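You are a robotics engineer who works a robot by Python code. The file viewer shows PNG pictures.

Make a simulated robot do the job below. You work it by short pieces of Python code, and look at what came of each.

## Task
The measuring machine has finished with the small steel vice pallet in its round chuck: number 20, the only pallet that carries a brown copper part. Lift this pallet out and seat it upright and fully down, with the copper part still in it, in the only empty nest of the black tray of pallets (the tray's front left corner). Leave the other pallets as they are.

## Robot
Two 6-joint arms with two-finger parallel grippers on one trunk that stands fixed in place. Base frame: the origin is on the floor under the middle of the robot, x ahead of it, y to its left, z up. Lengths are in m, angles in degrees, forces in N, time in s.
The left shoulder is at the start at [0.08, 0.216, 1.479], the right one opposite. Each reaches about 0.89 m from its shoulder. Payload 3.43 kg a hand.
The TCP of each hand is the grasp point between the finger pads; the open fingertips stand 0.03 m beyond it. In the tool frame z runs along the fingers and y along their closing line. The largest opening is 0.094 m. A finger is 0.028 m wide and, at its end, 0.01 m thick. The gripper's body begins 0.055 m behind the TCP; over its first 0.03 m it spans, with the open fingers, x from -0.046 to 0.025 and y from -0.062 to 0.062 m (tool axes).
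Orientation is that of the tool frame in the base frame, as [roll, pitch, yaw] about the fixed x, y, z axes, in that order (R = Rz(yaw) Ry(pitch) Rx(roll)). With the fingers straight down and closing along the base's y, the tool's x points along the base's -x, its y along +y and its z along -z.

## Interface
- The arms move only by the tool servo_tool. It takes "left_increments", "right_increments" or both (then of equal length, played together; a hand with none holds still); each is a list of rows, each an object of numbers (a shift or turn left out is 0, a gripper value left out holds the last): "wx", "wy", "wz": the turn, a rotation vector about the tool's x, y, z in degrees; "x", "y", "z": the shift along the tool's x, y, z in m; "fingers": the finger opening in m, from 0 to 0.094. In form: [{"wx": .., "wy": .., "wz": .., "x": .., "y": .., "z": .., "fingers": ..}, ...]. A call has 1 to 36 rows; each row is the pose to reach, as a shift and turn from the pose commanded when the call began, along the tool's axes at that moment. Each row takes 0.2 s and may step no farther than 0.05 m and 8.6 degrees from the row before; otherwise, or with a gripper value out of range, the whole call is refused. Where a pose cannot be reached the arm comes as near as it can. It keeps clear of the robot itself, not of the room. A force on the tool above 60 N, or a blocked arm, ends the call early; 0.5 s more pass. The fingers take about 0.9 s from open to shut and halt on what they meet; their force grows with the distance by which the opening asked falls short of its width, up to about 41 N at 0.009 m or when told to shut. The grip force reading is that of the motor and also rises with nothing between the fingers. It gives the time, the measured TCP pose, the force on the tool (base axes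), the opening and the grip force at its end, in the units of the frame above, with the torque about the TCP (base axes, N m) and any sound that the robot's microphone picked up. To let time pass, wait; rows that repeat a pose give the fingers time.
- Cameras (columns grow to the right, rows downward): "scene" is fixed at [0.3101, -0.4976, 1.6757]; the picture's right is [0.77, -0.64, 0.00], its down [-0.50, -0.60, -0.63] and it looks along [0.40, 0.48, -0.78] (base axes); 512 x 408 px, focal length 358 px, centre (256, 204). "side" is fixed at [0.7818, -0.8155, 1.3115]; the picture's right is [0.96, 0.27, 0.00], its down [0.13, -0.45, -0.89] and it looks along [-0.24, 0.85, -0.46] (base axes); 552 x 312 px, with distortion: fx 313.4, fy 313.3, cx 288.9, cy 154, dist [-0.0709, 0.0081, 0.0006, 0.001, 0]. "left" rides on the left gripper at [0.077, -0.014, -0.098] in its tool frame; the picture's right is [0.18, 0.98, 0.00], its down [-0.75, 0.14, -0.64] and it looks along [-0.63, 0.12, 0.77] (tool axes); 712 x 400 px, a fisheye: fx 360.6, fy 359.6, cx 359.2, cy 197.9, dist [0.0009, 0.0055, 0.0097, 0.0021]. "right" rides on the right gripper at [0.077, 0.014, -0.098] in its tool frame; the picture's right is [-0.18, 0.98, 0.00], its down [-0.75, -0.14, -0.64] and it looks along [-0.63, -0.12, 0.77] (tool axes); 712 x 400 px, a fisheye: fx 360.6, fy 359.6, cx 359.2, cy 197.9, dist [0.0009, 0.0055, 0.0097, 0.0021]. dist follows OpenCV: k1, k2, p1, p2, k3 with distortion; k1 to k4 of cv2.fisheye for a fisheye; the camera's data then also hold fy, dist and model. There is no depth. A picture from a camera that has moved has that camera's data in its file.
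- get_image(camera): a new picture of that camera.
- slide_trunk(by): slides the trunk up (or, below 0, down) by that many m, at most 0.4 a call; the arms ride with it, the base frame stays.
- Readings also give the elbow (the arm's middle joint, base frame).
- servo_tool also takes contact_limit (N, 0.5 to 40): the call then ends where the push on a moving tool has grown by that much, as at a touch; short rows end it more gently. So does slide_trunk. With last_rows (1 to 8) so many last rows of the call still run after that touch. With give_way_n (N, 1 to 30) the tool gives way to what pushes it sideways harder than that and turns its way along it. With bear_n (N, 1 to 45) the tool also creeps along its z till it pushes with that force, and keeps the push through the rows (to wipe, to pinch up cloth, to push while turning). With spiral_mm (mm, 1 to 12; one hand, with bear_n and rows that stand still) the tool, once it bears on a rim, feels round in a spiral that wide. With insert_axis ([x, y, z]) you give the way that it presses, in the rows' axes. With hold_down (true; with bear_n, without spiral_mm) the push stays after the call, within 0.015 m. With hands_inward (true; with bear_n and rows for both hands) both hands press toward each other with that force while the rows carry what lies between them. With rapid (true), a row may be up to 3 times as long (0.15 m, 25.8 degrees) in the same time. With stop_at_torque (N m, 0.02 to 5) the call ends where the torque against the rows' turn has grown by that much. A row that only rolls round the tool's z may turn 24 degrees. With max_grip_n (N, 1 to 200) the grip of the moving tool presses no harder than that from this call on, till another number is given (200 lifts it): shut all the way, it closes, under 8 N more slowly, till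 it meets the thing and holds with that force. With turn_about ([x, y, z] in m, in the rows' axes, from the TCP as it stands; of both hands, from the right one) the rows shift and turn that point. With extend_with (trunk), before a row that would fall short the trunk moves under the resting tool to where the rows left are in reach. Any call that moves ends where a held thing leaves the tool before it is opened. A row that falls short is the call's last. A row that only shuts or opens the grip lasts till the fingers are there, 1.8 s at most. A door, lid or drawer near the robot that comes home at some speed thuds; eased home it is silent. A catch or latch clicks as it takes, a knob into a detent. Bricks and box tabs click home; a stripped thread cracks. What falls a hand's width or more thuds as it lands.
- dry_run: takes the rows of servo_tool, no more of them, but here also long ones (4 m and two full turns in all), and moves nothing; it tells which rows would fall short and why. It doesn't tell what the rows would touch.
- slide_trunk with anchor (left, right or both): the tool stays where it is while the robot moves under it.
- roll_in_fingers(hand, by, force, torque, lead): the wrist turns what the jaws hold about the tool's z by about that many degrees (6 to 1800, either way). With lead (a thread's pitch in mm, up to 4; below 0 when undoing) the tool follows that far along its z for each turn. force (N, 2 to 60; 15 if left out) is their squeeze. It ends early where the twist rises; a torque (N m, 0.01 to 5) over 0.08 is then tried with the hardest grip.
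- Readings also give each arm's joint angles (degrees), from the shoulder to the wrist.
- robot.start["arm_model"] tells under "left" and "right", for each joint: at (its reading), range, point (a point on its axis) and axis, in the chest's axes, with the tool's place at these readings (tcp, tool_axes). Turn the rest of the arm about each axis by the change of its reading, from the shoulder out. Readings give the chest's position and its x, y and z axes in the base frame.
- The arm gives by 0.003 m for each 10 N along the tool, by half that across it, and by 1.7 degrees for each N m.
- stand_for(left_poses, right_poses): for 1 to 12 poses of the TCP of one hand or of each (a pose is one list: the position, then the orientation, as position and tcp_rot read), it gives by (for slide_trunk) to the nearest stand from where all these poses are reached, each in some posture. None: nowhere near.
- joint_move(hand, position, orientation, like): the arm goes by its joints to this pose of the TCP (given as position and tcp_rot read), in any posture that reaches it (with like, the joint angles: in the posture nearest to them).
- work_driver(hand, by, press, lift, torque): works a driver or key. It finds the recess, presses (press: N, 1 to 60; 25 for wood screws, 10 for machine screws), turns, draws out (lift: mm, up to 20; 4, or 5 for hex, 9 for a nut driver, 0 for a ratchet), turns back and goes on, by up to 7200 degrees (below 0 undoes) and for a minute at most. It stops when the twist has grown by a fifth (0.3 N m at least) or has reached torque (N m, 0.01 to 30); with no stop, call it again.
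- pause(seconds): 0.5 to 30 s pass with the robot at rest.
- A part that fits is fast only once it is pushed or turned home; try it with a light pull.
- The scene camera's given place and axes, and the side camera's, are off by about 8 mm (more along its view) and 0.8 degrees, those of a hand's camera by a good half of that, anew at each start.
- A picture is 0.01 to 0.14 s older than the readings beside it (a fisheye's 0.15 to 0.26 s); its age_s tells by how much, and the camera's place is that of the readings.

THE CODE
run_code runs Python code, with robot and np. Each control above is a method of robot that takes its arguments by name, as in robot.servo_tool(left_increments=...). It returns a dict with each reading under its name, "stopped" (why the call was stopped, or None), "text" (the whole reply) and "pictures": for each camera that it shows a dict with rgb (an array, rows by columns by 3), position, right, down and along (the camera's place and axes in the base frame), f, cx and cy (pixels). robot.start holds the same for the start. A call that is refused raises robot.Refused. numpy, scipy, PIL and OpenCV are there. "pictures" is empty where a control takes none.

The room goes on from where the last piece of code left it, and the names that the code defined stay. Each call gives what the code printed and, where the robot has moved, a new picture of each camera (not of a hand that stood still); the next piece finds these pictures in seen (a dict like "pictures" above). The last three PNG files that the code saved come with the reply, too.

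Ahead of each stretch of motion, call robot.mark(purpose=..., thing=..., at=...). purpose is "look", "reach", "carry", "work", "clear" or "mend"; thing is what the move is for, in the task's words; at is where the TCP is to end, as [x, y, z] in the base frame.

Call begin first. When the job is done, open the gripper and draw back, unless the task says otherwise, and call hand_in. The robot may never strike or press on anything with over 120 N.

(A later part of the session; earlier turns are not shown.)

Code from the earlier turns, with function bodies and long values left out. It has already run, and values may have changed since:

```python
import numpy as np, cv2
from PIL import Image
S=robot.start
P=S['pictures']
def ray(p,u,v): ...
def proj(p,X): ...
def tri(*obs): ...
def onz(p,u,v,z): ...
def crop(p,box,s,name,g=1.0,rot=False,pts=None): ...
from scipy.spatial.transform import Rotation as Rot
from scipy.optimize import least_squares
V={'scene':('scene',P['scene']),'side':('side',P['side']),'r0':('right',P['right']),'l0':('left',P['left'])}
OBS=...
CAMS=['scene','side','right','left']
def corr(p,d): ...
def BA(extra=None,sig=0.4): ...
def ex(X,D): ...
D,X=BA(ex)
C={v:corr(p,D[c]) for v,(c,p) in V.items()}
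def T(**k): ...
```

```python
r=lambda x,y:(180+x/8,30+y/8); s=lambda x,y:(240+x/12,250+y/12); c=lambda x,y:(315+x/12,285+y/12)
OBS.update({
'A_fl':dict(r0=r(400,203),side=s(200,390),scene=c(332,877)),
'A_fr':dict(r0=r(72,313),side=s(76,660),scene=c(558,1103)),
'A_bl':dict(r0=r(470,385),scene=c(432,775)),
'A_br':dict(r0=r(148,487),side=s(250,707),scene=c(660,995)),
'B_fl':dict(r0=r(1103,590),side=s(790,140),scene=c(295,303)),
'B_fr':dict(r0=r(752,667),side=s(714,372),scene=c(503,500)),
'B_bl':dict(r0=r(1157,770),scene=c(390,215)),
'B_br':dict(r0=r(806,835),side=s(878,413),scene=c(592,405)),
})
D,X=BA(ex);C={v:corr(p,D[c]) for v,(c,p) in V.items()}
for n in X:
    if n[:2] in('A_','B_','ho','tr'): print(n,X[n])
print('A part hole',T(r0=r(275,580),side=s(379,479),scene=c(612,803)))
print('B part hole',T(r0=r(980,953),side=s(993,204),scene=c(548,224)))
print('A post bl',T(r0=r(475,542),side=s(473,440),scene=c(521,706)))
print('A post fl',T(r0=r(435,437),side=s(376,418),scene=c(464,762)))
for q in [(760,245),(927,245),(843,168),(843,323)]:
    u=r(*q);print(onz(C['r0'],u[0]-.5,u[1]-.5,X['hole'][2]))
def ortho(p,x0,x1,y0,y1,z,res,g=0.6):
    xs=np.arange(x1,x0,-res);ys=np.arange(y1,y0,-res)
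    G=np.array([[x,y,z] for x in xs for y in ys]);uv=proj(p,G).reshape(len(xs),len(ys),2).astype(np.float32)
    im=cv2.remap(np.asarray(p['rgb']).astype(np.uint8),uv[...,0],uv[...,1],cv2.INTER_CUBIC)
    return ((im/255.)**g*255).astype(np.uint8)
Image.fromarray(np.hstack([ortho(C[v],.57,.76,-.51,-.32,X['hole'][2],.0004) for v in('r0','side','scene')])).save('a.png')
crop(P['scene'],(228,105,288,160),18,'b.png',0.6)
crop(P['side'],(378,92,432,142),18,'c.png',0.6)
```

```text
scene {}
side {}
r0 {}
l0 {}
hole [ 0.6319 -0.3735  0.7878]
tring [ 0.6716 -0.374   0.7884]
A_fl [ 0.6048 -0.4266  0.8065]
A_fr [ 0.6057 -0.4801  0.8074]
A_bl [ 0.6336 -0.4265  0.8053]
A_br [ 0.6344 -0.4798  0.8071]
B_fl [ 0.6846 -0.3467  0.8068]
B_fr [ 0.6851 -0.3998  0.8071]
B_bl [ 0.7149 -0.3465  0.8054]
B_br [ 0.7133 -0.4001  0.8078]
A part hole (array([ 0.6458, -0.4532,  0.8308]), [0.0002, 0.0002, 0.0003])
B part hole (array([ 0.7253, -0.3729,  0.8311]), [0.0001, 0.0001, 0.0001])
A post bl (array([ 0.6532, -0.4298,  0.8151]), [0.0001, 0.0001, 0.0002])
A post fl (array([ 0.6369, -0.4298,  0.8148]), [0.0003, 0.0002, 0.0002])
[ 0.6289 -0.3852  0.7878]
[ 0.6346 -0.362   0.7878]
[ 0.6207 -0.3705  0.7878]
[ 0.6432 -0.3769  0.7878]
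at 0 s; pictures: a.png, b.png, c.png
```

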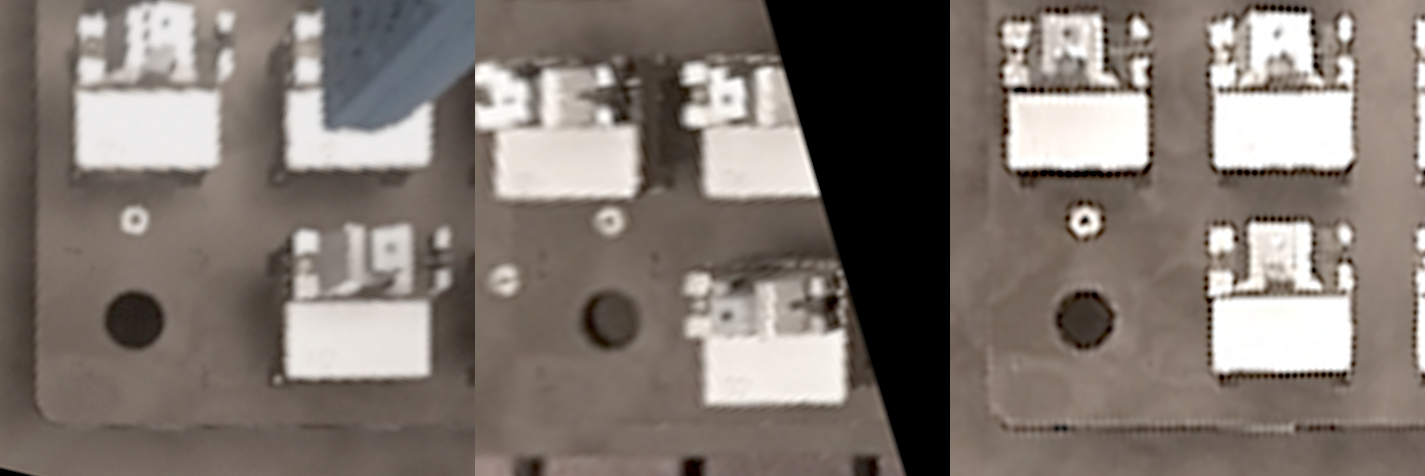

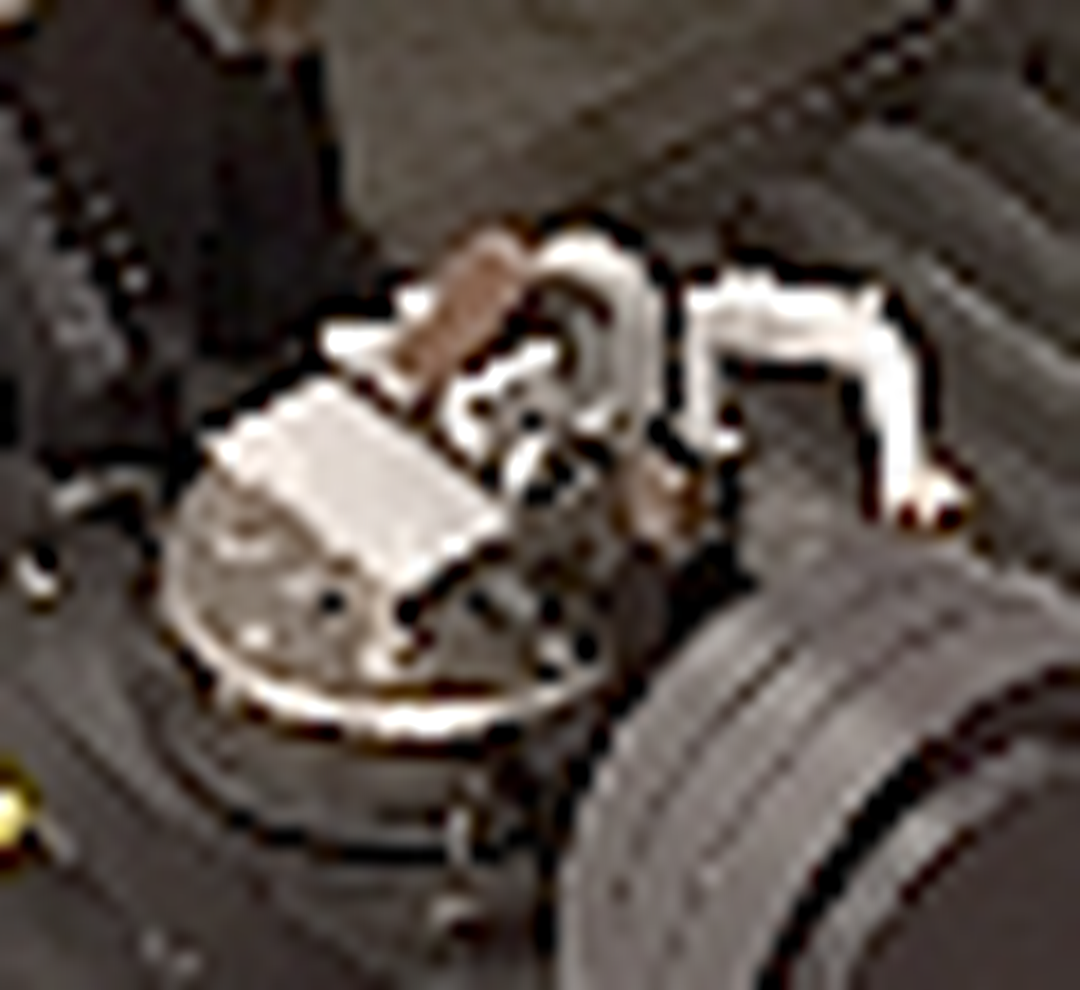

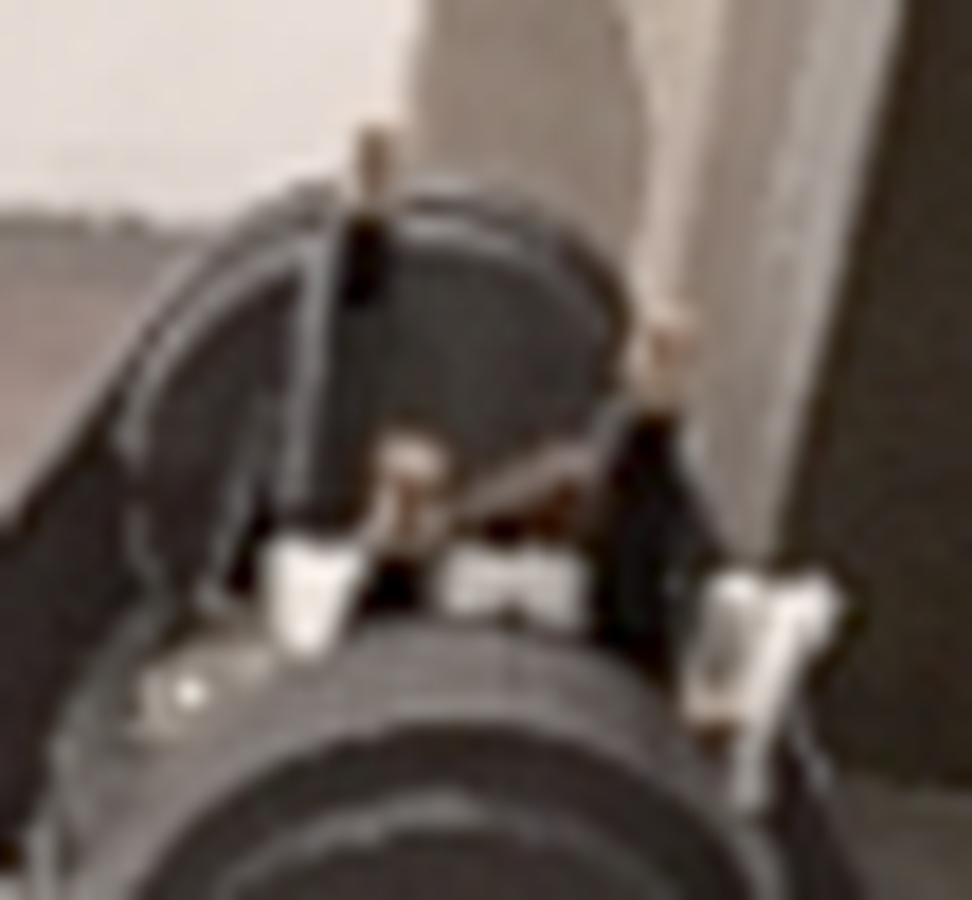

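```python
def stretch(im,lo,hi):
    g=im.astype(float).mean(2);return (np.clip((g-lo)/(hi-lo),0,1)*255).astype(np.uint8)
ims=[]
for v in('r0','side','scene'):
    o=ortho(C[v],.575,.69,-.43,-.32,X['hole'][2],.00025,1)
    m=np.median(o.mean(2));ims.append(stretch(o,m-22,m+18))
Image.fromarray(np.hstack(ims)).save('a.png')
c=lambda x,y:(228+x/18,105+y/18); s=lambda x,y:(378+x/18,92+y/18)
fl=T(scene=c(205,440),side=s(265,540));print('fl',fl)
for q in [(205,440),(400,588),(512,522),(325,380)]:
    u=c(*q);print(onz(C['scene'],u[0]-.5,u[1]-.5,fl[0][2]))
print('cu top',T(scene=c(510,245),side=s(580,455)))
crop(P['scene'],(170,270,350,408),7,'b.png',0.6)
crop(P['side'],(170,170,310,312),7,'c.png',0.6)
```

```text
fl (array([0.8488, 0.2474, 0.9176]), [0.0006, 0.0006])
[0.8495 0.2479 0.9176]
[0.8502 0.1941 0.9176]
[0.8763 0.1945 0.9176]
[0.8762 0.2466 0.9176]
cu top (array([0.8996, 0.2218, 0.9499]), [0.0001, 0.0001])
at 0 s; pictures: a.png, b.png, c.png
```

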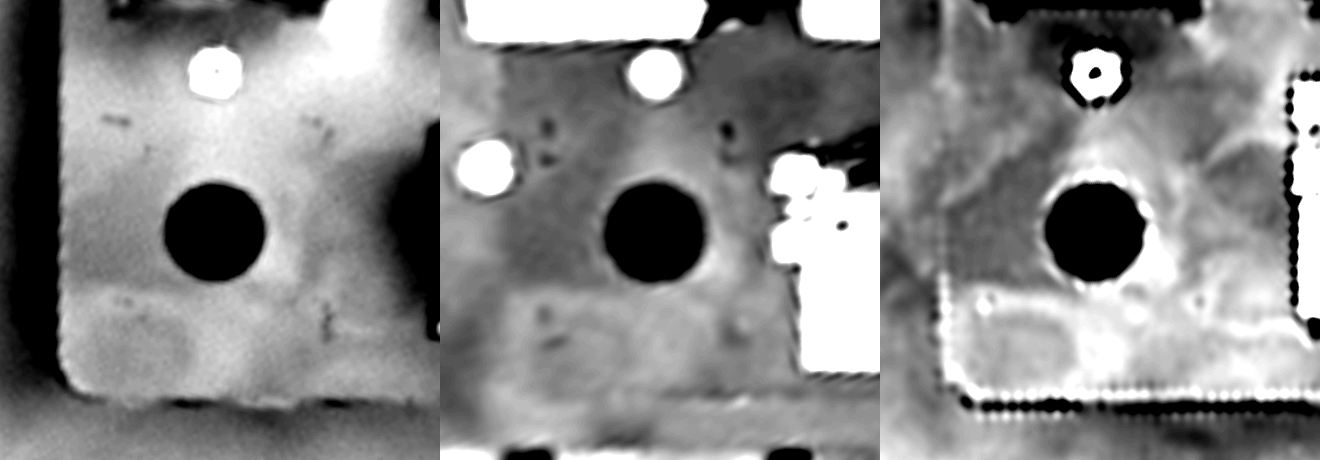

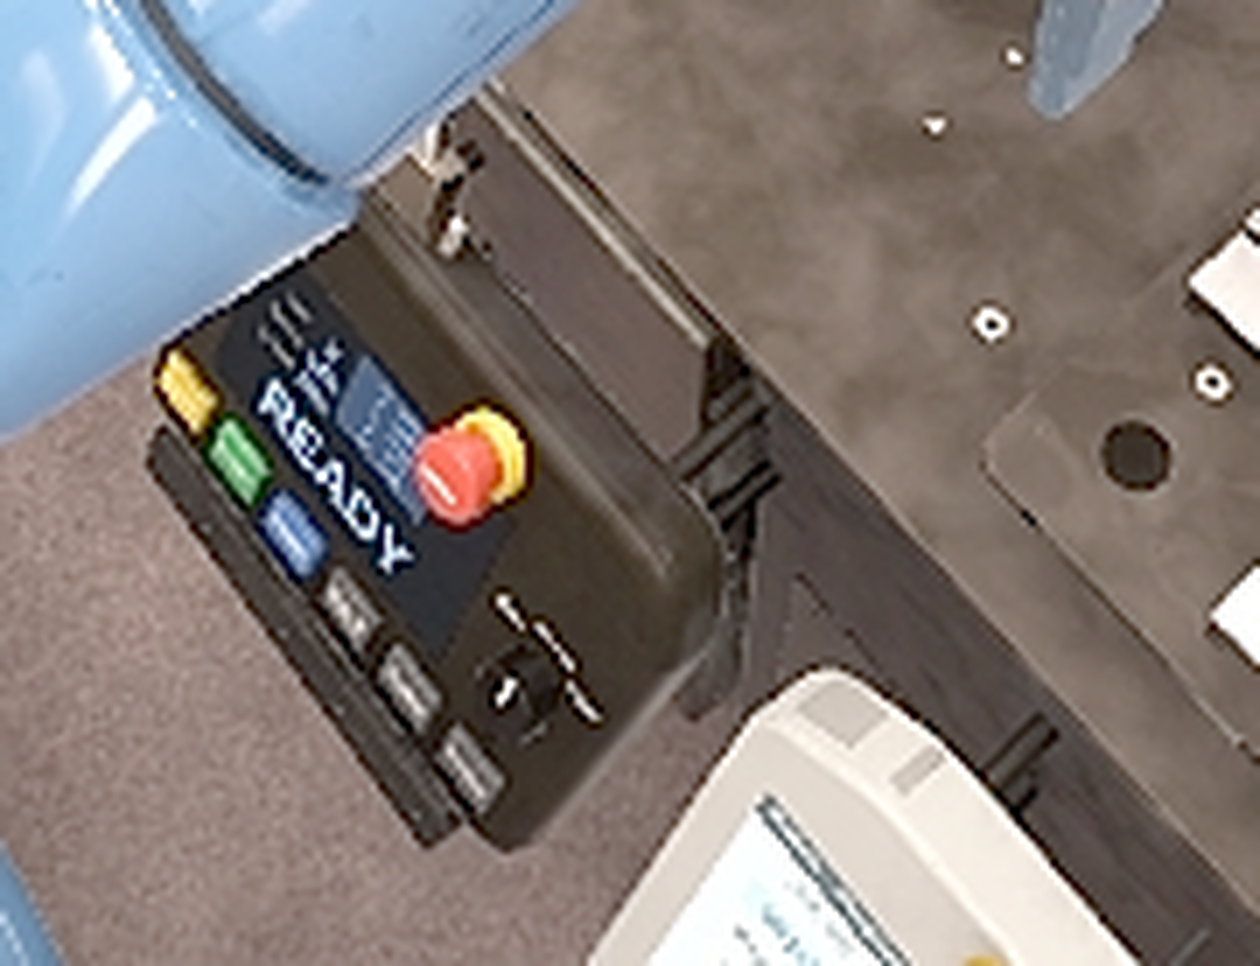

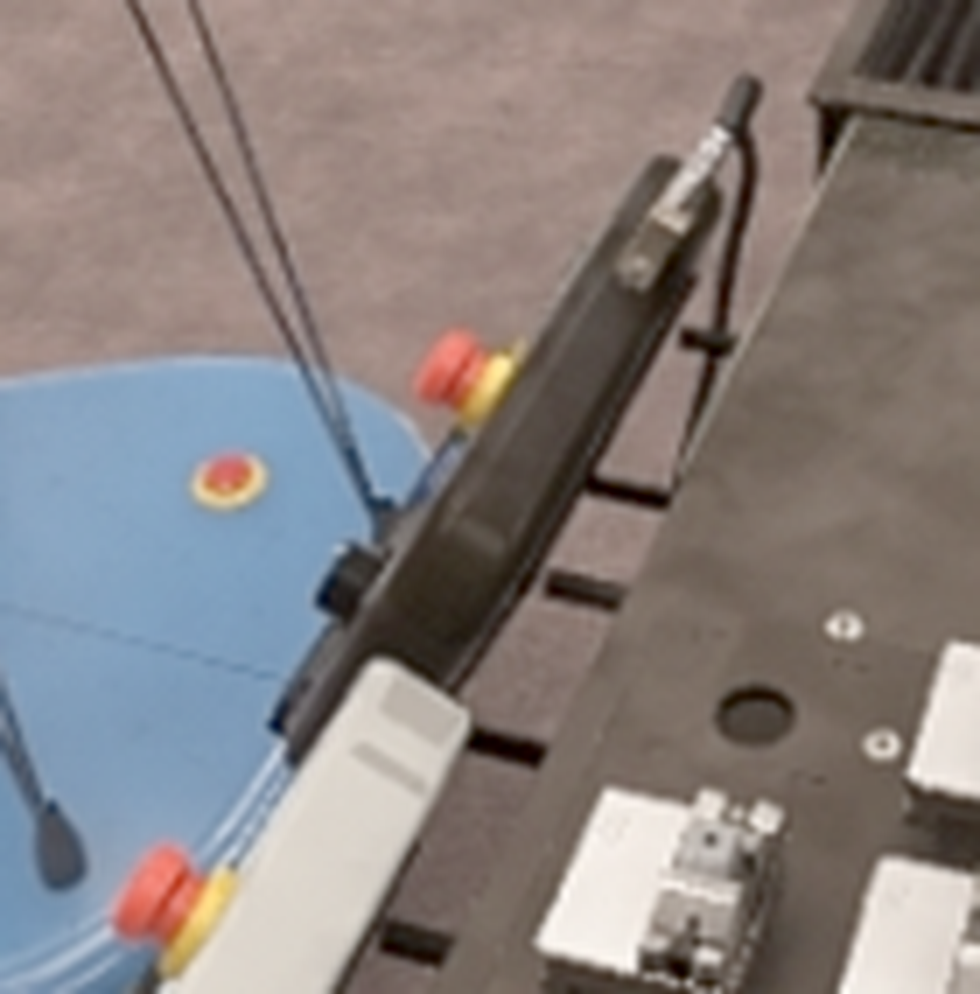

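```python
c=lambda x,y:(170+x/7,270+y/7); s=lambda x,y:(170+x/7,170+y/7)
print('estop',T(scene=c(445,480),side=s(445,365)))
print('pend corner',T(scene=c(665,565),side=s(460,525)))
print('pend plug',T(scene=c(452,240),side=s(638,268)))
print('white pend',T(scene=c(838,715),side=s(418,710)))
r=lambda x,y:(180+x/8,30+y/8); s=lambda x,y:(240+x/12,250+y/12); c=lambda x,y:(315+x/12,285+y/12)
print('post br',T(r0=r(172,633),scene=c(730,897),side=s(375,680)))
def Rtool(theta,psi):
    return Rot.from_euler('z',psi,degrees=True)*Rot.from_euler('y',-theta,degrees=True)*Rot.from_matrix(np.diag([-1.,1,-1]))
def pose(rd,h): return np.array(rd[h+'_position'],float),Rot.from_euler('xyz',rd[h+'_tcp_rot'],degrees=True)
def row(p0,R0,p,R,f=None):
    d=R0.inv().apply(np.array(p)-p0);w=(R0.inv()*R).as_rotvec(degrees=True)
    o=dict(x=float(d[0]),y=float(d[1]),z=float(d[2]),wx=float(w[0]),wy=float(w[1]),wz=float(w[2]))
    if f is not None:o['fingers']=float(f)
    return o
pl,Rl=pose(S,'left');pr,Rr=pose(S,'right')
print(Rtool(80,0).as_matrix())
up=np.array([0,0,.18])
o=robot.dry_run(left_increments=[row(pl,Rl,np.array([.76,.221,.935])+up,Rtool(80,0)),row(pl,Rl,np.array([.845,.221,.92])+up,Rtool(80,0)),row(pl,Rl,np.array([.845,.221,1.0])+up,Rtool(80,0))]);print(o['text'])
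for name,psi,lo,ro,ry in [('a',-35,(-.035,0,.003),(.017,0,.016),0),('b',-60,(-.033,0,.003),(0,0,.017),90)]:
    H=np.array([.67,-.06,.95])+up;Z=Rot.from_euler('z',psi,degrees=True)
    L=row(pl,Rl,H+Z.apply(lo),Rtool(80,psi),.054)
    o=robot.dry_run(left_increments=[L,L],right_increments=[row(pr,Rr,H+Z.apply(ro)+[0,0,.03],Rtool(0,psi+ry),.074),row(pr,Rr,H+Z.apply(ro),Rtool(0,psi+ry),.074)]);print(name,o['text'])
```

```text
estop (array([ 0.4515, -0.2125,  0.7508]), [0.0006, 0.0006])
pend corner (array([ 0.4922, -0.2862,  0.7464]), [0.0006, 0.0006])
pend plug (array([ 0.5074, -0.1468,  0.7622]), [0.0011, 0.0011])
white pend (array([ 0.5079, -0.3593,  0.7337]), [0.0006, 0.0006])
post br (array([ 0.6535, -0.4782,  0.8193]), [0.0002, 0.0002, 0.0001])
[[-0.1736  0.      0.9848]
 [ 0.      1.      0.    ]
 [-0.9848  0.     -0.1736]]
every row is in reach
a right hand would fall short: row 1 (row 1: joint 5 at its end (1 is at the shoulder); short by 0.209 m and 29.0 degrees; another posture of the arm reaches the last pose; with extend_with the robot looks for a place from which the rows are in reach)
b right hand would fall short: row 1 (row 1: joint 5 at its end (1 is at the shoulder); short by 0.223 m and 26.0 degrees; another posture of the arm reaches the last pose; with extend_with the robot looks for a place from which the rows are in reach)
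at 0 s; pictures: scene, side
```

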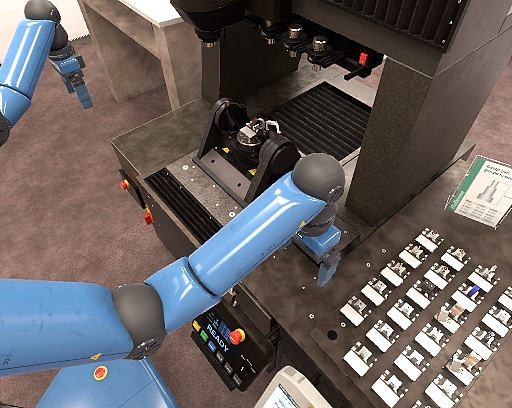

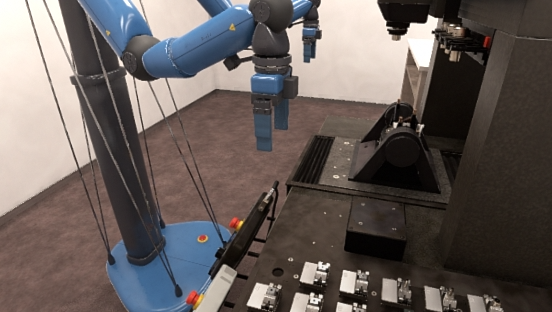

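```python
AM=S['arm_model']
def fk(h,q,zs,full=False):
    m=AM[h];R=Rot.identity();t=np.zeros(3);pts=[]
    for i in range(7):
        p=np.array(m['point'][i]);pts.append(R.apply(p)+t)
        if i==2: continue
        a=np.array(m['axis'][i]);a=a/np.linalg.norm(a)
        Ri=Rot.from_rotvec(a*np.radians(q[i]-m['at'][i]))
        t=t+R.apply(p-Ri.apply(p));R=R*Ri
    c=np.array([.0012,-.0013,zs])
    p=R.apply(m['tcp'])+t+c;Rt=R*Rot.from_matrix(np.array(m['tool_axes']).T)
    return (p,Rt,np.array(pts)+c) if full else (p,Rt)
def ik(h,p,R,zs,q0=None):
    q0=np.array(AM[h]['at'] if q0 is None else q0,float)
    def f(q):
        a,b=fk(h,q,zs);return np.r_[(a-p)*100,(b*R.inv()).as_rotvec()*20,q[2],(q-q0)*1e-4]
    s=least_squares(f,q0);return np.round(s.x,1),round(float(np.linalg.norm(s.fun[:3])/100),4)
print(robot.stand_for(left_poses=[[.60,-.3735,.817]+list(Rtool(62,0).as_euler('xyz',degrees=True))])['text'])
print('left direct',ik('left',np.array([.60,-.3735,.817]),Rtool(62,0),.92,[-60,70,0,30,60,60,0]))
for zs in(1.30,1.33):
  print('zs',zs,'chuck',ik('left',np.array([.843,.221,.92]),Rtool(80,0),zs))
  for H in([.67,-.06,.90],[.67,-.12,.90],[.68,-.15,.92],[.65,-.15,.89]):
    for psi in(-35,-60):
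        Z=Rot.from_euler('z',psi,degrees=True);H=np.array(H)
        print(H,psi,'L',ik('left',H+Z.apply([-.035,0,.003]),Rtool(80,psi),zs),'R',ik('right',H+Z.apply([.017,0,.016]),Rtool(0,psi),zs))
```

```text
by: None
left direct (array([ -60.1,   76.6,   -0. ,   27.5,  126.3,   71.8, -117.7]), 0.0)
zs 1.3 chuck (array([  0.7,  37.7,   0. ,  44.3,  18.4,  -2.1, -18.5]), 0.0)
[ 0.67 -0.06  0.9 ] -35 L (array([-19.3,   9.9,  -0. ,  84.7,  46.8, -21.4, -47.5]), 0.0) R (array([ -13.7,   50.2,    0. ,   50.8,    0. , -101. ,   48.7]), 0.0)
[ 0.67 -0.06  0.9 ] -60 L (array([ -8.4,  19.8,  -0. ,  70.8,  76.8, -52.5, -81.3]), 0.0) R (array([ -13.4,   48.6,    0. ,   53.9,    0. , -102.5,   73.4]), 0.0)
[ 0.67 -0.12  0.9 ] -35 L (array([-26.7,  13.9,  -0. ,  79.4,  31.9, -15.7, -32.4]), 0.0) R (array([  -8.2,   47.4,    0. ,   56.1,    0. , -103.6,   43.2]), 0.0)
[ 0.67 -0.12  0.9 ] -60 L (array([-15.4,  22.1,   0. ,  67.3,  76.4, -45.4, -80.7]), 0.0) R (array([  -7.8,   46.1,    0. ,   58.7,    0. , -104.8,   67.8]), 0.0)
[ 0.68 -0.15  0.92] -35 L (array([-29.4,  17.7,   0. ,  77.6,  20. , -16.2, -20.2]), 0.0) R (array([  -5.3,   49.5,    0. ,   55.7,    0. , -105.3,   40.3]), 0.0)
[ 0.68 -0.15  0.92] -60 L (array([-18.3,  25.2,   0. ,  66.1,  73.8, -43. , -77.1]), 0.0) R (array([  -4.9,   48.2,    0. ,   58.3,    0. , -106.5,   64.9]), 0.0)
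[ 0.65 -0.15  0.89] -35 L (array([-31.3,  13.5,   0. ,  78.1,  17.3, -12.2, -17.6]), 0.0) R (array([  -5.6,   42.2,   -0. ,   64.2,    0. , -106.4,   40.6]), 0.0)
[ 0.65 -0.15  0.89] -60 L (array([-19.5,  20.5,  -0. ,  68.1,  76.4, -41.2, -80.7]), 0.0) R (array([  -5.2,   41.1,   -0. ,   66.4,    0. , -107.4,   65.2]), 0.0)
zs 1.33 chuck (array([   0.7,   41.2,   -0. ,   32.1,  174.1,   -6.7, -174.3]), 0.0)
[ 0.67 -0.06  0.9 ] -35 L (array([-19.3,  10.4,  -0. ,  78.8,  59.1, -18.1, -60.6]), 0.0) R (array([-13.7,  49.9,  -0. ,  46. ,   0. , -95.9,  48.7]), 0.0)
[ 0.67 -0.06  0.9 ] -60 L (array([ -8.4,  20.7,  -0. ,  64.1,  81.4, -51.4, -88.7]), 0.0) R (array([-13.4,  48.2,   0. ,  49.4,   0. , -97.5,  73.4]), 0.0)
[ 0.67 -0.12  0.9 ] -35 L (array([-26.7,  14.4,  -0. ,  73.2,  46.9, -11.3, -47.8]), 0.0) R (array([ -8.2,  46.9,   0. ,  51.8,   0. , -98.7,  43.2]), 0.0)
[ 0.67 -0.12  0.9 ] -60 L (array([-15.4,  23.2,  -0. ,  60.2,  82.4, -44.3, -89.2]), 0.0) R (array([  -7.8,   45.4,    0. ,   54.6,    0. , -100. ,   67.8]), 0.0)
[ 0.68 -0.15  0.92] -35 L (array([-29.4,  18.1,  -0. ,  71.6,  29.6, -11.2, -30.1]), 0.0) R (array([  -5.3,   48.7,    0. ,   51.9,    0. , -100.6,   40.3]), 0.0)
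[ 0.68 -0.15  0.92] -60 L (array([-18.3,  26.1,   0. ,  59.3,  80.2, -41.6, -85.7]), 0.0) R (array([  -4.9,   47.3,   -0. ,   54.6,    0. , -101.9,   64.9]), 0.0)
[ 0.65 -0.15  0.89] -35 L (array([-31.4,  14.2,   0. ,  71.7,  31.3,  -6.9, -31.7]), 0.0) R (array([  -5.6,   41.4,    0. ,   60.3,    0. , -101.7,   40.6]), 0.0)
[ 0.65 -0.15  0.89] -60 L (array([-19.5,  21.6,  -0. ,  60.8,  83.4, -40.1, -89.9]), 0.0) R (array([  -5.2,   40.2,   -0. ,   62.5,    0. , -102.7,   65.2]), 0.0)
at 0 s; pictures: scene, side
```

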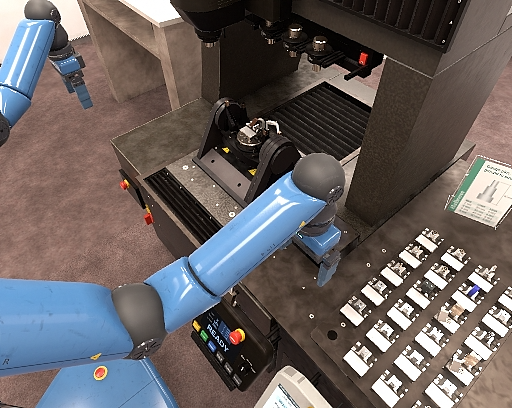

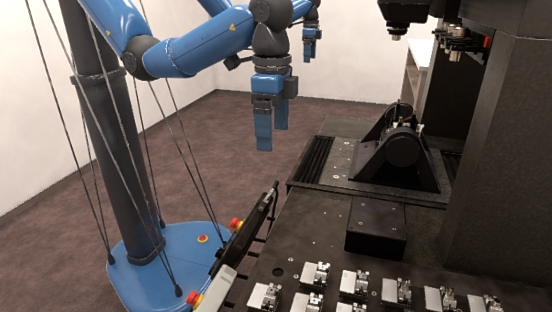

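```python
up=np.array([0,0,.20])
for name,th,psi,lo,ro,ry in [('a',80,-55,(-.035,0,.003),(.017,0,.016),0),('a',75,-55,(-.035,0,.005),(.017,0,.016),0),('a',70,-55,(-.035,0,.007),(.017,0,.016),0),('a',60,-55,(-.035,0,.011),(.017,0,.016),0),('a-overlap',75,-55,(-.035,0,.005),(.0,0,.016),0),
   ('b',85,-55,(-.033,0,.001),(0,0,.017),90),('b',75,-55,(-.033,0,.005),(0,0,.017),90),('b',60,-55,(-.033,0,.011),(0,0,.017),90)]:
    H=np.array([.67,-.12,.89])+up;Z=Rot.from_euler('z',psi,degrees=True)
    L=row(pl,Rl,H+Z.apply(lo),Rtool(th,psi),.054)
    o=robot.dry_run(left_increments=[L,L,L],right_increments=[row(pr,Rr,H+Z.apply(np.array(ro)+[.08,0,0]),Rtool(0,psi+ry),.074),row(pr,Rr,H+Z.apply(np.array(ro)+[.02,0,0]),Rtool(0,psi+ry),.074),row(pr,Rr,H+Z.apply(ro),Rtool(0,psi+ry),.074)]);print(name,th,o['text'])
crop(P['side'],(215,10,325,160),7,'a.png',0.7)
```

```text
a 80 every row is in reach
a 75 every row is in reach
a 70 every row is in reach
a 60 every row is in reach
a-overlap 75 every row is in reach
b 85 every row is in reach
b 75 every row is in reach
b 60 every row is in reach
at 0 s; pictures: scene, side, a.png
```

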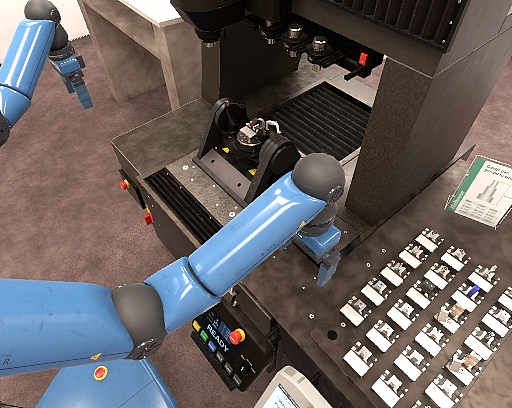

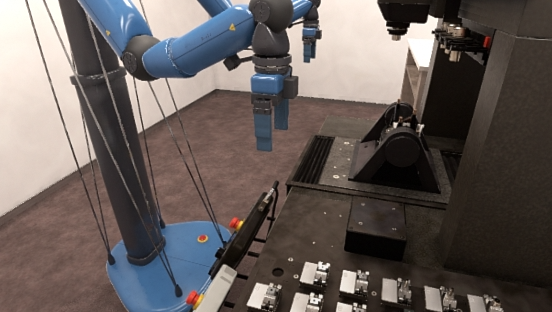

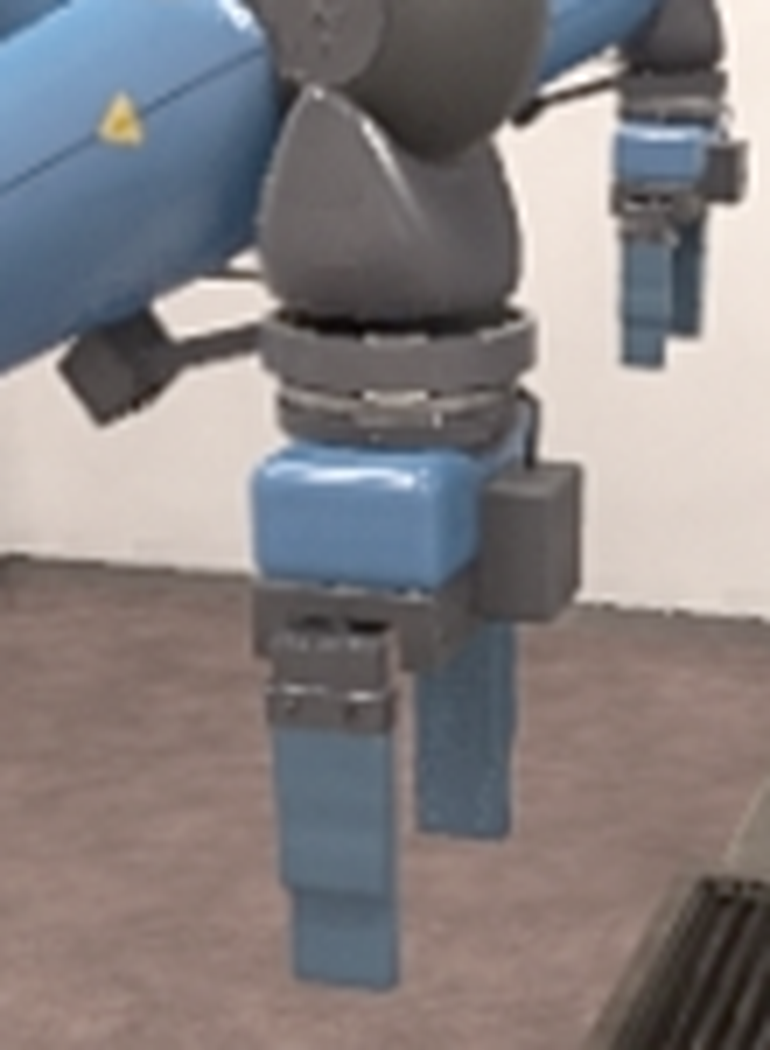

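```python
for name,th,psi,lo in [('b',80,-90,(-.033,0,-.016)),('b-deep',80,-90,(.03,0,.06)),('a',75,-30,(-.052,0,-.011)),('a-deep',75,-30,(.03,0,.03))]:
    Z=Rot.from_euler('z',psi,degrees=True)
    o=robot.dry_run(left_increments=[row(pl,Rl,pr+Z.apply(np.array(lo)+[-.15,0,0]),Rtool(th,psi),.054),row(pl,Rl,pr+Z.apply(lo),Rtool(th,psi),.054)]);print(name,o['text'])
for zs in(1.22,1.25,1.28):
  for th in(70,75):
    print(zs,th,[ik('left',np.array(p),Rtool(th,0),zs,[0,30,0,60,0,-20,0])[0] for p in([.76,.221,.935],[.843,.221,.922],[.843,.221,1.0])])
  H=np.array([.67,-.12,.90]);Z=Rot.from_euler('z',-50,degrees=True)
  print(' L',ik('left',H+Z.apply([-.035,0,.005]),Rtool(75,-50),zs),'R',ik('right',H+Z.apply([.017,0,.016]),Rtool(0,-50),zs),ik('right',np.array([.649,-.3735,.89]),Rtool(0,0),zs))
```

```text
b left hand would fall short: row 1, 2 (row 1: joint 5 at its end (1 is at the shoulder); short by 0.612 m and 110.0 degrees; the last pose is in reach with the trunk moved by -0.05 m; with extend_with the robot looks for a place from which the rows are in reach)
b-deep left hand would fall short: row 1 (row 1: joint 5 at its end (1 is at the shoulder); short by 0.687 m and 112.0 degrees; another posture of the arm reaches the last pose; with extend_with the robot looks for a place from which the rows are in reach)
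a left hand would fall short: row 1, 2 (row 1: the arm would meet the robot's body; short by 0.006 m and 1.0 degrees; another posture of the arm reaches the last pose; with extend_with the robot looks for a place from which the rows are in reach)
a-deep left hand would fall short: row 1, 2 (row 1: joint 5 at its end (1 is at the shoulder); short by 0.724 m and 78.0 degrees; another posture of the arm reaches the last pose; with extend_with the robot looks for a place from which the rows are in reach)
1.22 70 [array([  0.8,  24.3,  -0. ,  90.6,   1.1, -44.9,  -1. ]), array([  0.7,  37.9,  -0. ,  65.1,   1.2, -33. ,  -1.2]), array([  0.7,  41. ,  -0. ,  73.7,   0.9, -44.7,  -0.9])]
1.22 75 [array([  0.8,  22.7,   0. ,  89.9,   1.3, -37.6,  -1.2]), array([  0.7,  36.5,   0. ,  64.4,   1.5, -26. ,  -1.5]), array([  0.7,  39.1,  -0. ,  73.9,   1.1, -38.1,  -1. ])]
 L (array([-19.5,  19.1,  -0. ,  89.8,  43.6, -45.3, -42.4]), 0.0) R (array([  -8. ,   50.5,   -0. ,   64.9,    0. , -115.4,   58. ]), 0.0) (array([  15.4,   45.9,   -0. ,   69.1,   -0. , -115. ,  -15.4]), 0.0)
1.25 70 [array([  0.8,  23. ,  -0. ,  87.1,   1.2, -40. ,  -1.2]), array([  0.7,  37.5,  -0. ,  60.4,   1.4, -27.9,  -1.4]), array([  0.7,  39.5,  -0. ,  70.9,   1. , -40.4,  -1. ])]
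1.25 75 [array([  0.8,  21.5,   0. ,  86.2,   1.4, -32.7,  -1.4]), array([  0.7,  36.3,  -0. ,  59.4,   1.9, -20.7,  -1.9]), array([  0.7,  37.8,   0. ,  70.8,   1.2, -33.6,  -1.2])]
 L (array([-19.5,  18.3,  -0. ,  85.6,  47.4, -41.7, -47.7]), 0.0) R (array([  -8. ,   48.7,   -0. ,   62.7,    0. , -111.5,   58. ]), 0.0) (array([  15.4,   44.3,   -0. ,   66.6,   -0. , -110.9,  -15.4]), 0.0)
1.28 70 [array([  0.8,  22. ,  -0. ,  83. ,   1.3, -35.1,  -1.3]), array([  0.7,  37.7,   0. ,  54.7,   1.7, -22.4,  -1.8]), array([  0.7,  38.4,   0. ,  67.5,   1.1, -35.8,  -1.1])]
1.28 75 [array([  0.8,  20.8,  -0. ,  81.9,   1.7, -27.7,  -1.7]), array([  0.7,  36.8,  -0. ,  53.2,   2.6, -15. ,  -2.7]), array([  0.7,  36.9,  -0. ,  67.1,   1.4, -28.9,  -1.4])]
 L (array([-19.5,  17.9,   0. ,  80.8,  52.1, -38.4, -53.9]), 0.0) R (array([  -8. ,   47.4,    0. ,   59.9,    0. , -107.3,   58. ]), 0.0) (array([  15.4,   43. ,   -0. ,   63.4,   -0. , -106.5,  -15.4]), 0.0)
at 0 s; pictures: scene, side
```

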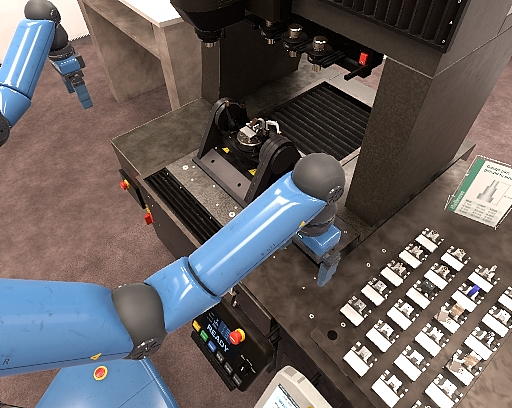

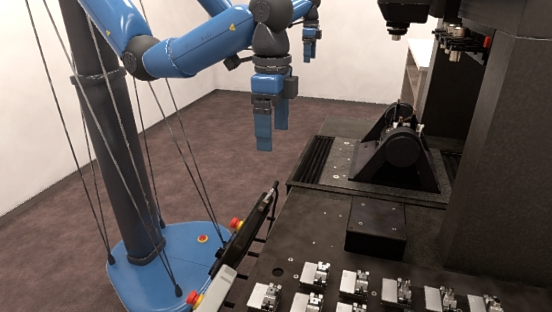

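```python
w=row(pl,Rl,[.72,.15,1.10],Rtool(70,0),.054)
for name,th,psi,lo in [('b',80,-90,(-.033,0,-.016)),('b',75,-90,(-.033,0,-.011)),('b-deep',80,-90,(.0,0,.06)),('b-deep',80,-70,(.04,0,.08)),('b-deep',80,-70,(.04,0,.16))]:
    Z=Rot.from_euler('z',psi,degrees=True)
    o=robot.dry_run(left_increments=[w,row(pl,Rl,pr+Z.apply(np.array(lo)+[-.15,0,0]),Rtool(th,psi),.054),row(pl,Rl,pr+Z.apply(lo),Rtool(th,psi),.054)]);print(name,o['text'])
for name,th,psi,lo,ro,ry in [('deep',75,-55,(.05,0,.08),(.017,0,.016),0),('deep2',75,-55,(.05,0,.18),(.017,0,.016),0),('a',75,-20,(-.035,0,.005),(.017,0,.016),0),('a',75,0,(-.035,0,.005),(.017,0,.016),0),('a',50,0,(-.035,0,.005),(.017,0,.016),0)]:
    H=np.array([.67,-.12,.89])+up;Z=Rot.from_euler('z',psi,degrees=True)
    L=row(pl,Rl,H+Z.apply(lo),Rtool(th,psi),.054)
    o=robot.dry_run(left_increments=[w,L,L],right_increments=[row(pr,Rr,H+Z.apply(np.array(ro)+[.08,0,0]),Rtool(0,psi+ry),.074),row(pr,Rr,H+Z.apply(np.array(ro)+[.02,0,0]),Rtool(0,psi+ry),.074),row(pr,Rr,H+Z.apply(ro),Rtool(0,psi+ry),.074)]);print(name,th,o['text'])
```

```text
b left hand would fall short: row 3 (row 3: the arm is stretched; short by 0.02 m and 0.0 degrees; the last pose is in reach with the trunk moved by -0.05 m; with extend_with the robot looks for a place from which the rows are in reach)
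b every row is in reach
b-deep every row is in reach
b-deep left hand would fall short: row 3 (row 3: the arm would meet the other arm; short by 0.022 m and 0.0 degrees; the last pose is in reach with the trunk moved by -0.2 m; with extend_with the robot looks for a place from which the rows are in reach)
b-deep left hand would fall short: row 3 (row 3: the arm would meet the other arm; short by 0.147 m and 0.0 degrees; the last pose is in reach with the trunk moved by -0.1 m; with extend_with the robot looks for a place from which the rows are in reach)
deep 75 left hand would fall short: row 2, 3 (row 2: the arm would meet the other arm; short by 0.004 m and 1.0 degrees; another posture of the arm reaches the last pose; with extend_with the robot looks for a place from which the rows are in reach)
right hand would fall short: row 3 (row 3: the arm would meet the other arm; short by 0.019 m and 0.0 degrees; another posture of the arm reaches the last pose; with extend_with the robot looks for a place from which the rows are in reach)
deep2 75 left hand would fall short: row 2 (row 2: the arm would meet the other arm; short by 0.093 m and 16.0 degrees; another posture of the arm reaches the last pose; with extend_with the robot looks for a place from which the rows are in reach)
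right hand would fall short: row 2 (row 2: the arm would meet the other arm; short by 0.014 m and 0.0 degrees; another posture of the arm reaches the last pose; with extend_with the robot looks for a place from which the rows are in reach)
a 75 right hand would fall short: row 1, 2 (row 1: the arm is stretched; short by 0.025 m and 2.0 degrees; another posture of the arm reaches the last pose; with extend_with the robot looks for a place from which the rows are in reach)
a 75 right hand would fall short: row 1, 2 (row 1: the arm is stretched; short by 0.039 m and 0.0 degrees; another posture of the arm reaches the last pose; with extend_with the robot looks for a place from which the rows are in reach)
a 50 left hand would fall short: row 2 (row 2: the arm would meet the other arm; short by 0.013 m and 1.0 degrees; another posture of the arm reaches the last pose; with extend_with the robot looks for a place from which the rows are in reach)
right hand would fall short: row 1, 2 (row 1: the arm is stretched; short by 0.039 m and 0.0 degrees; another posture of the arm reaches the last pose; with extend_with the robot looks for a place from which the rows are in reach)
at 0 s; pictures: scene, side
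```

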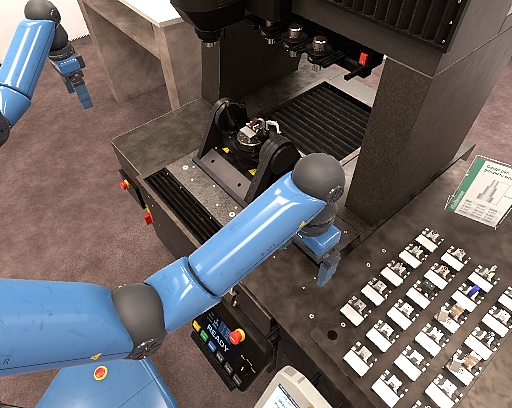

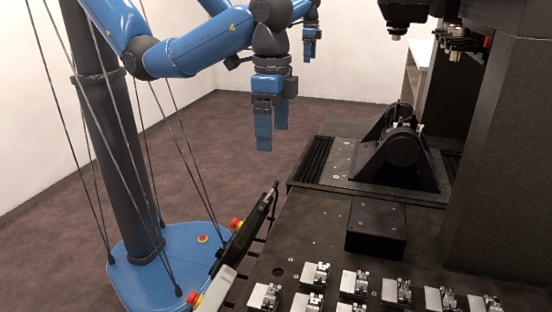

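```python
def ease(t): return t*t*(3-2*t)
def bez(pts,s):
    pts=[np.array(p,float) for p in pts]
    while len(pts)>1: pts=[(1-s)*a+s*b for a,b in zip(pts,pts[1:])]
    return pts[0]
CMD={}
def mkrows(h,poses):
    p0,R0=CMD[h];return [row(p0,R0,*q) for q in poses]
def chk(h,poses):
    ps=[CMD[h]]+[q[:2] for q in poses]
    return max(np.linalg.norm(np.array(a[0])-b[0]) for a,b in zip(ps,ps[1:])),max(np.degrees((a[1].inv()*b[1]).magnitude()) for a,b in zip(ps,ps[1:]))
def go(left=None,right=None,dry=False,**k):
    a={}
    if left: a['left_increments']=mkrows('left',left)
    if right: a['right_increments']=mkrows('right',right)
    if dry: return robot.dry_run(**a)['text']
    o=robot.servo_tool(**a,**k)
    for h,q in(('left',left),('right',right)):
        if q: CMD[h]=(np.array(q[-1][0],float),q[-1][1]) if not o['stopped'] else pose(o,h)
    print(o['text']);return o
PRE=np.array([.765,.221,.952])
robot.mark(purpose='reach',thing='pallet 20 in the chuck',at=PRE.tolist())
o=robot.slide_trunk(by=-0.21);print(o['text'])
CMD['left']=pose(o,'left');CMD['right']=pose(o,'right')
p0=CMD['left'][0];N=15
path=[(bez([p0,[.56,.40,.92],[.66,.23,.965],PRE],ease(i/N)),Rtool(75*ease(i/N),0),.094-.018*ease(i/N)) for i in range(1,N+1)]
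print(chk('left',path));t=go(left=path,dry=True);print(t)
if 'every row' in t: o=go(left=path)
```

```text
time: 3.2
left_position: [0.4891, 0.5261, 0.8671]
left_tcp_rot: [-179.9, 0.0, -180.0]
left_wrist_force: [0.5, 0.0, 0.0]
left_torque: [0.03, 0.02, 0.0]
left_opening: 0.0938
left_grip_force: 0.1
left_joint angles: [37.2, 29.5, 0.0, 85.4, 0.0, -115.0, -37.2]
left_elbow: [0.2488, 0.3424, 0.9723]
right_position: [0.5952, -0.2813, 0.8684]
right_tcp_rot: [-180.0, 0.1, -179.9]
right_wrist_force: [-0.7, 0.5, -1.3]
right_torque: [-0.02, 0.0, -0.02]
right_opening: 0.0939
right_grip_force: 0.1
right_joint angles: [7.4, 30.4, 0.0, 84.2, 0.0, -114.5, -7.4]
right_elbow: [0.2941, -0.2411, 0.9754]
trunk travel left (down, up): [-0.6, 0.24]
chest position: [-0.0008, 0.0005, 1.2686]
chest axes: [[1.0, 0.0, 0.0001], [0.0, 1.0, 0.0], [-0.0001, 0.0, 1.0]]
(np.float64(0.04751045461149846), np.float64(7.488888888888894))
every row is in reach
time: 6.4
left_position: [0.7667, 0.2216, 0.9522]
left_tcp_rot: [-179.4, 75.0, -179.7]
left_wrist_force: [0.0, 0.2, -0.7]
left_torque: [0.0, -0.01, -0.02]
left_opening: 0.0782
left_grip_force: 0.0
left_joint angles: [0.7, 22.4, 0.0, 84.6, 1.8, -32.0, -1.6]
left_elbow: [0.2537, 0.2199, 0.9463]
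right_position: [0.5941, -0.2822, 0.8669]
right_tcp_rot: [-180.0, 0.1, -179.9]
right_wrist_force: [0.9, -0.1, -0.7]
right_torque: [-0.01, 0.01, -0.01]
right_opening: 0.0939
right_grip_force: 0.0
right_joint angles: [7.4, 30.3, 0.0, 84.2, 0.0, -114.5, -7.4]
right_elbow: [0.2941, -0.2411, 0.9754]
left joints allow a turn about the tool's z of: [170.0, -170.0]
trunk travel left (down, up): [-0.6, 0.24]
chest position: [-0.0001, 0.0008, 1.269]
chest axes: [[1.0, 0.0, -0.0004], [0.0, 1.0, 0.0], [0.0004, 0.0, 1.0]]
at 6 s; pictures: scene, right, left, side
```

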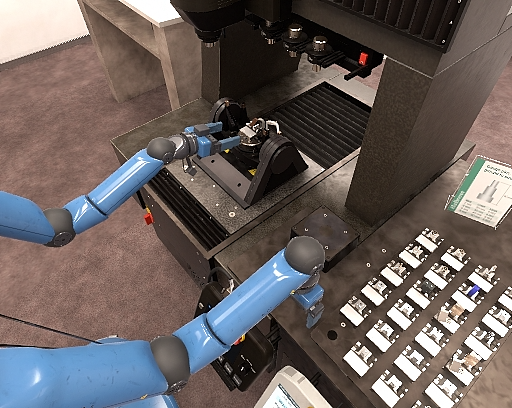

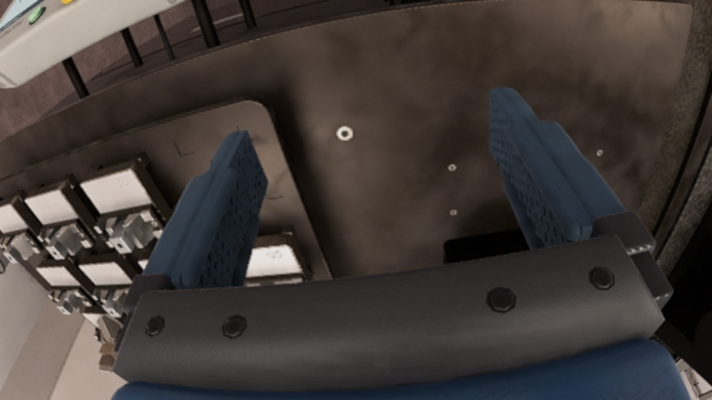

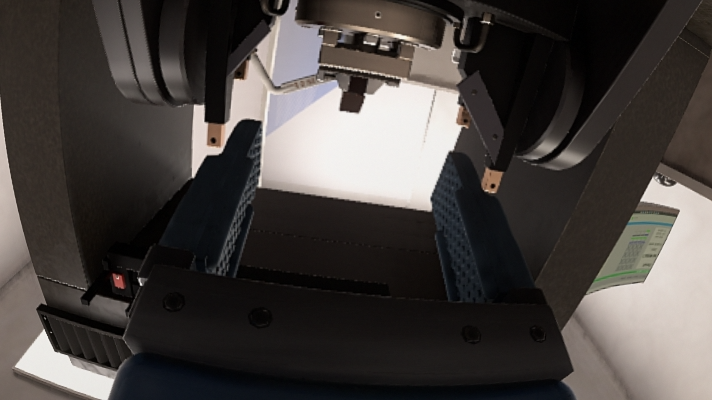

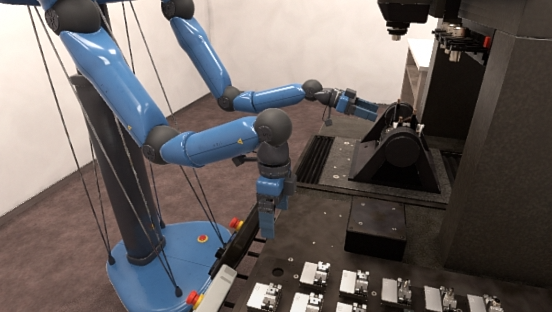

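```python
P1=dict(seen);O1=o
crop(P1['left'],(290,0,460,125),8,'a.png',0.55)
crop(P1['right'],(0,90,330,300),4.5,'b.png',0.55)
crop(P1['scene'],(170,95,300,190),10,'c.png',0.6)
print({k:v for k,v in P1['left'].items() if k!='rgb'})
```

```text
{'position': array([0.6519, 0.2067, 0.9028]), 'right': array([-0.042 ,  0.9829, -0.1792]), 'down': array([-0.4244,  0.1448,  0.8938]), 'along': array([0.9045, 0.1136, 0.4111]), 'f': 360.6, 'cx': 359.2, 'cy': 197.9, 'fy': 359.6, 'dist': array([0.0009, 0.0055, 0.0097, 0.0021]), 'model': 'fisheye', 'age_s': 0.188}
at 6 s; pictures: a.png, b.png, c.png
```

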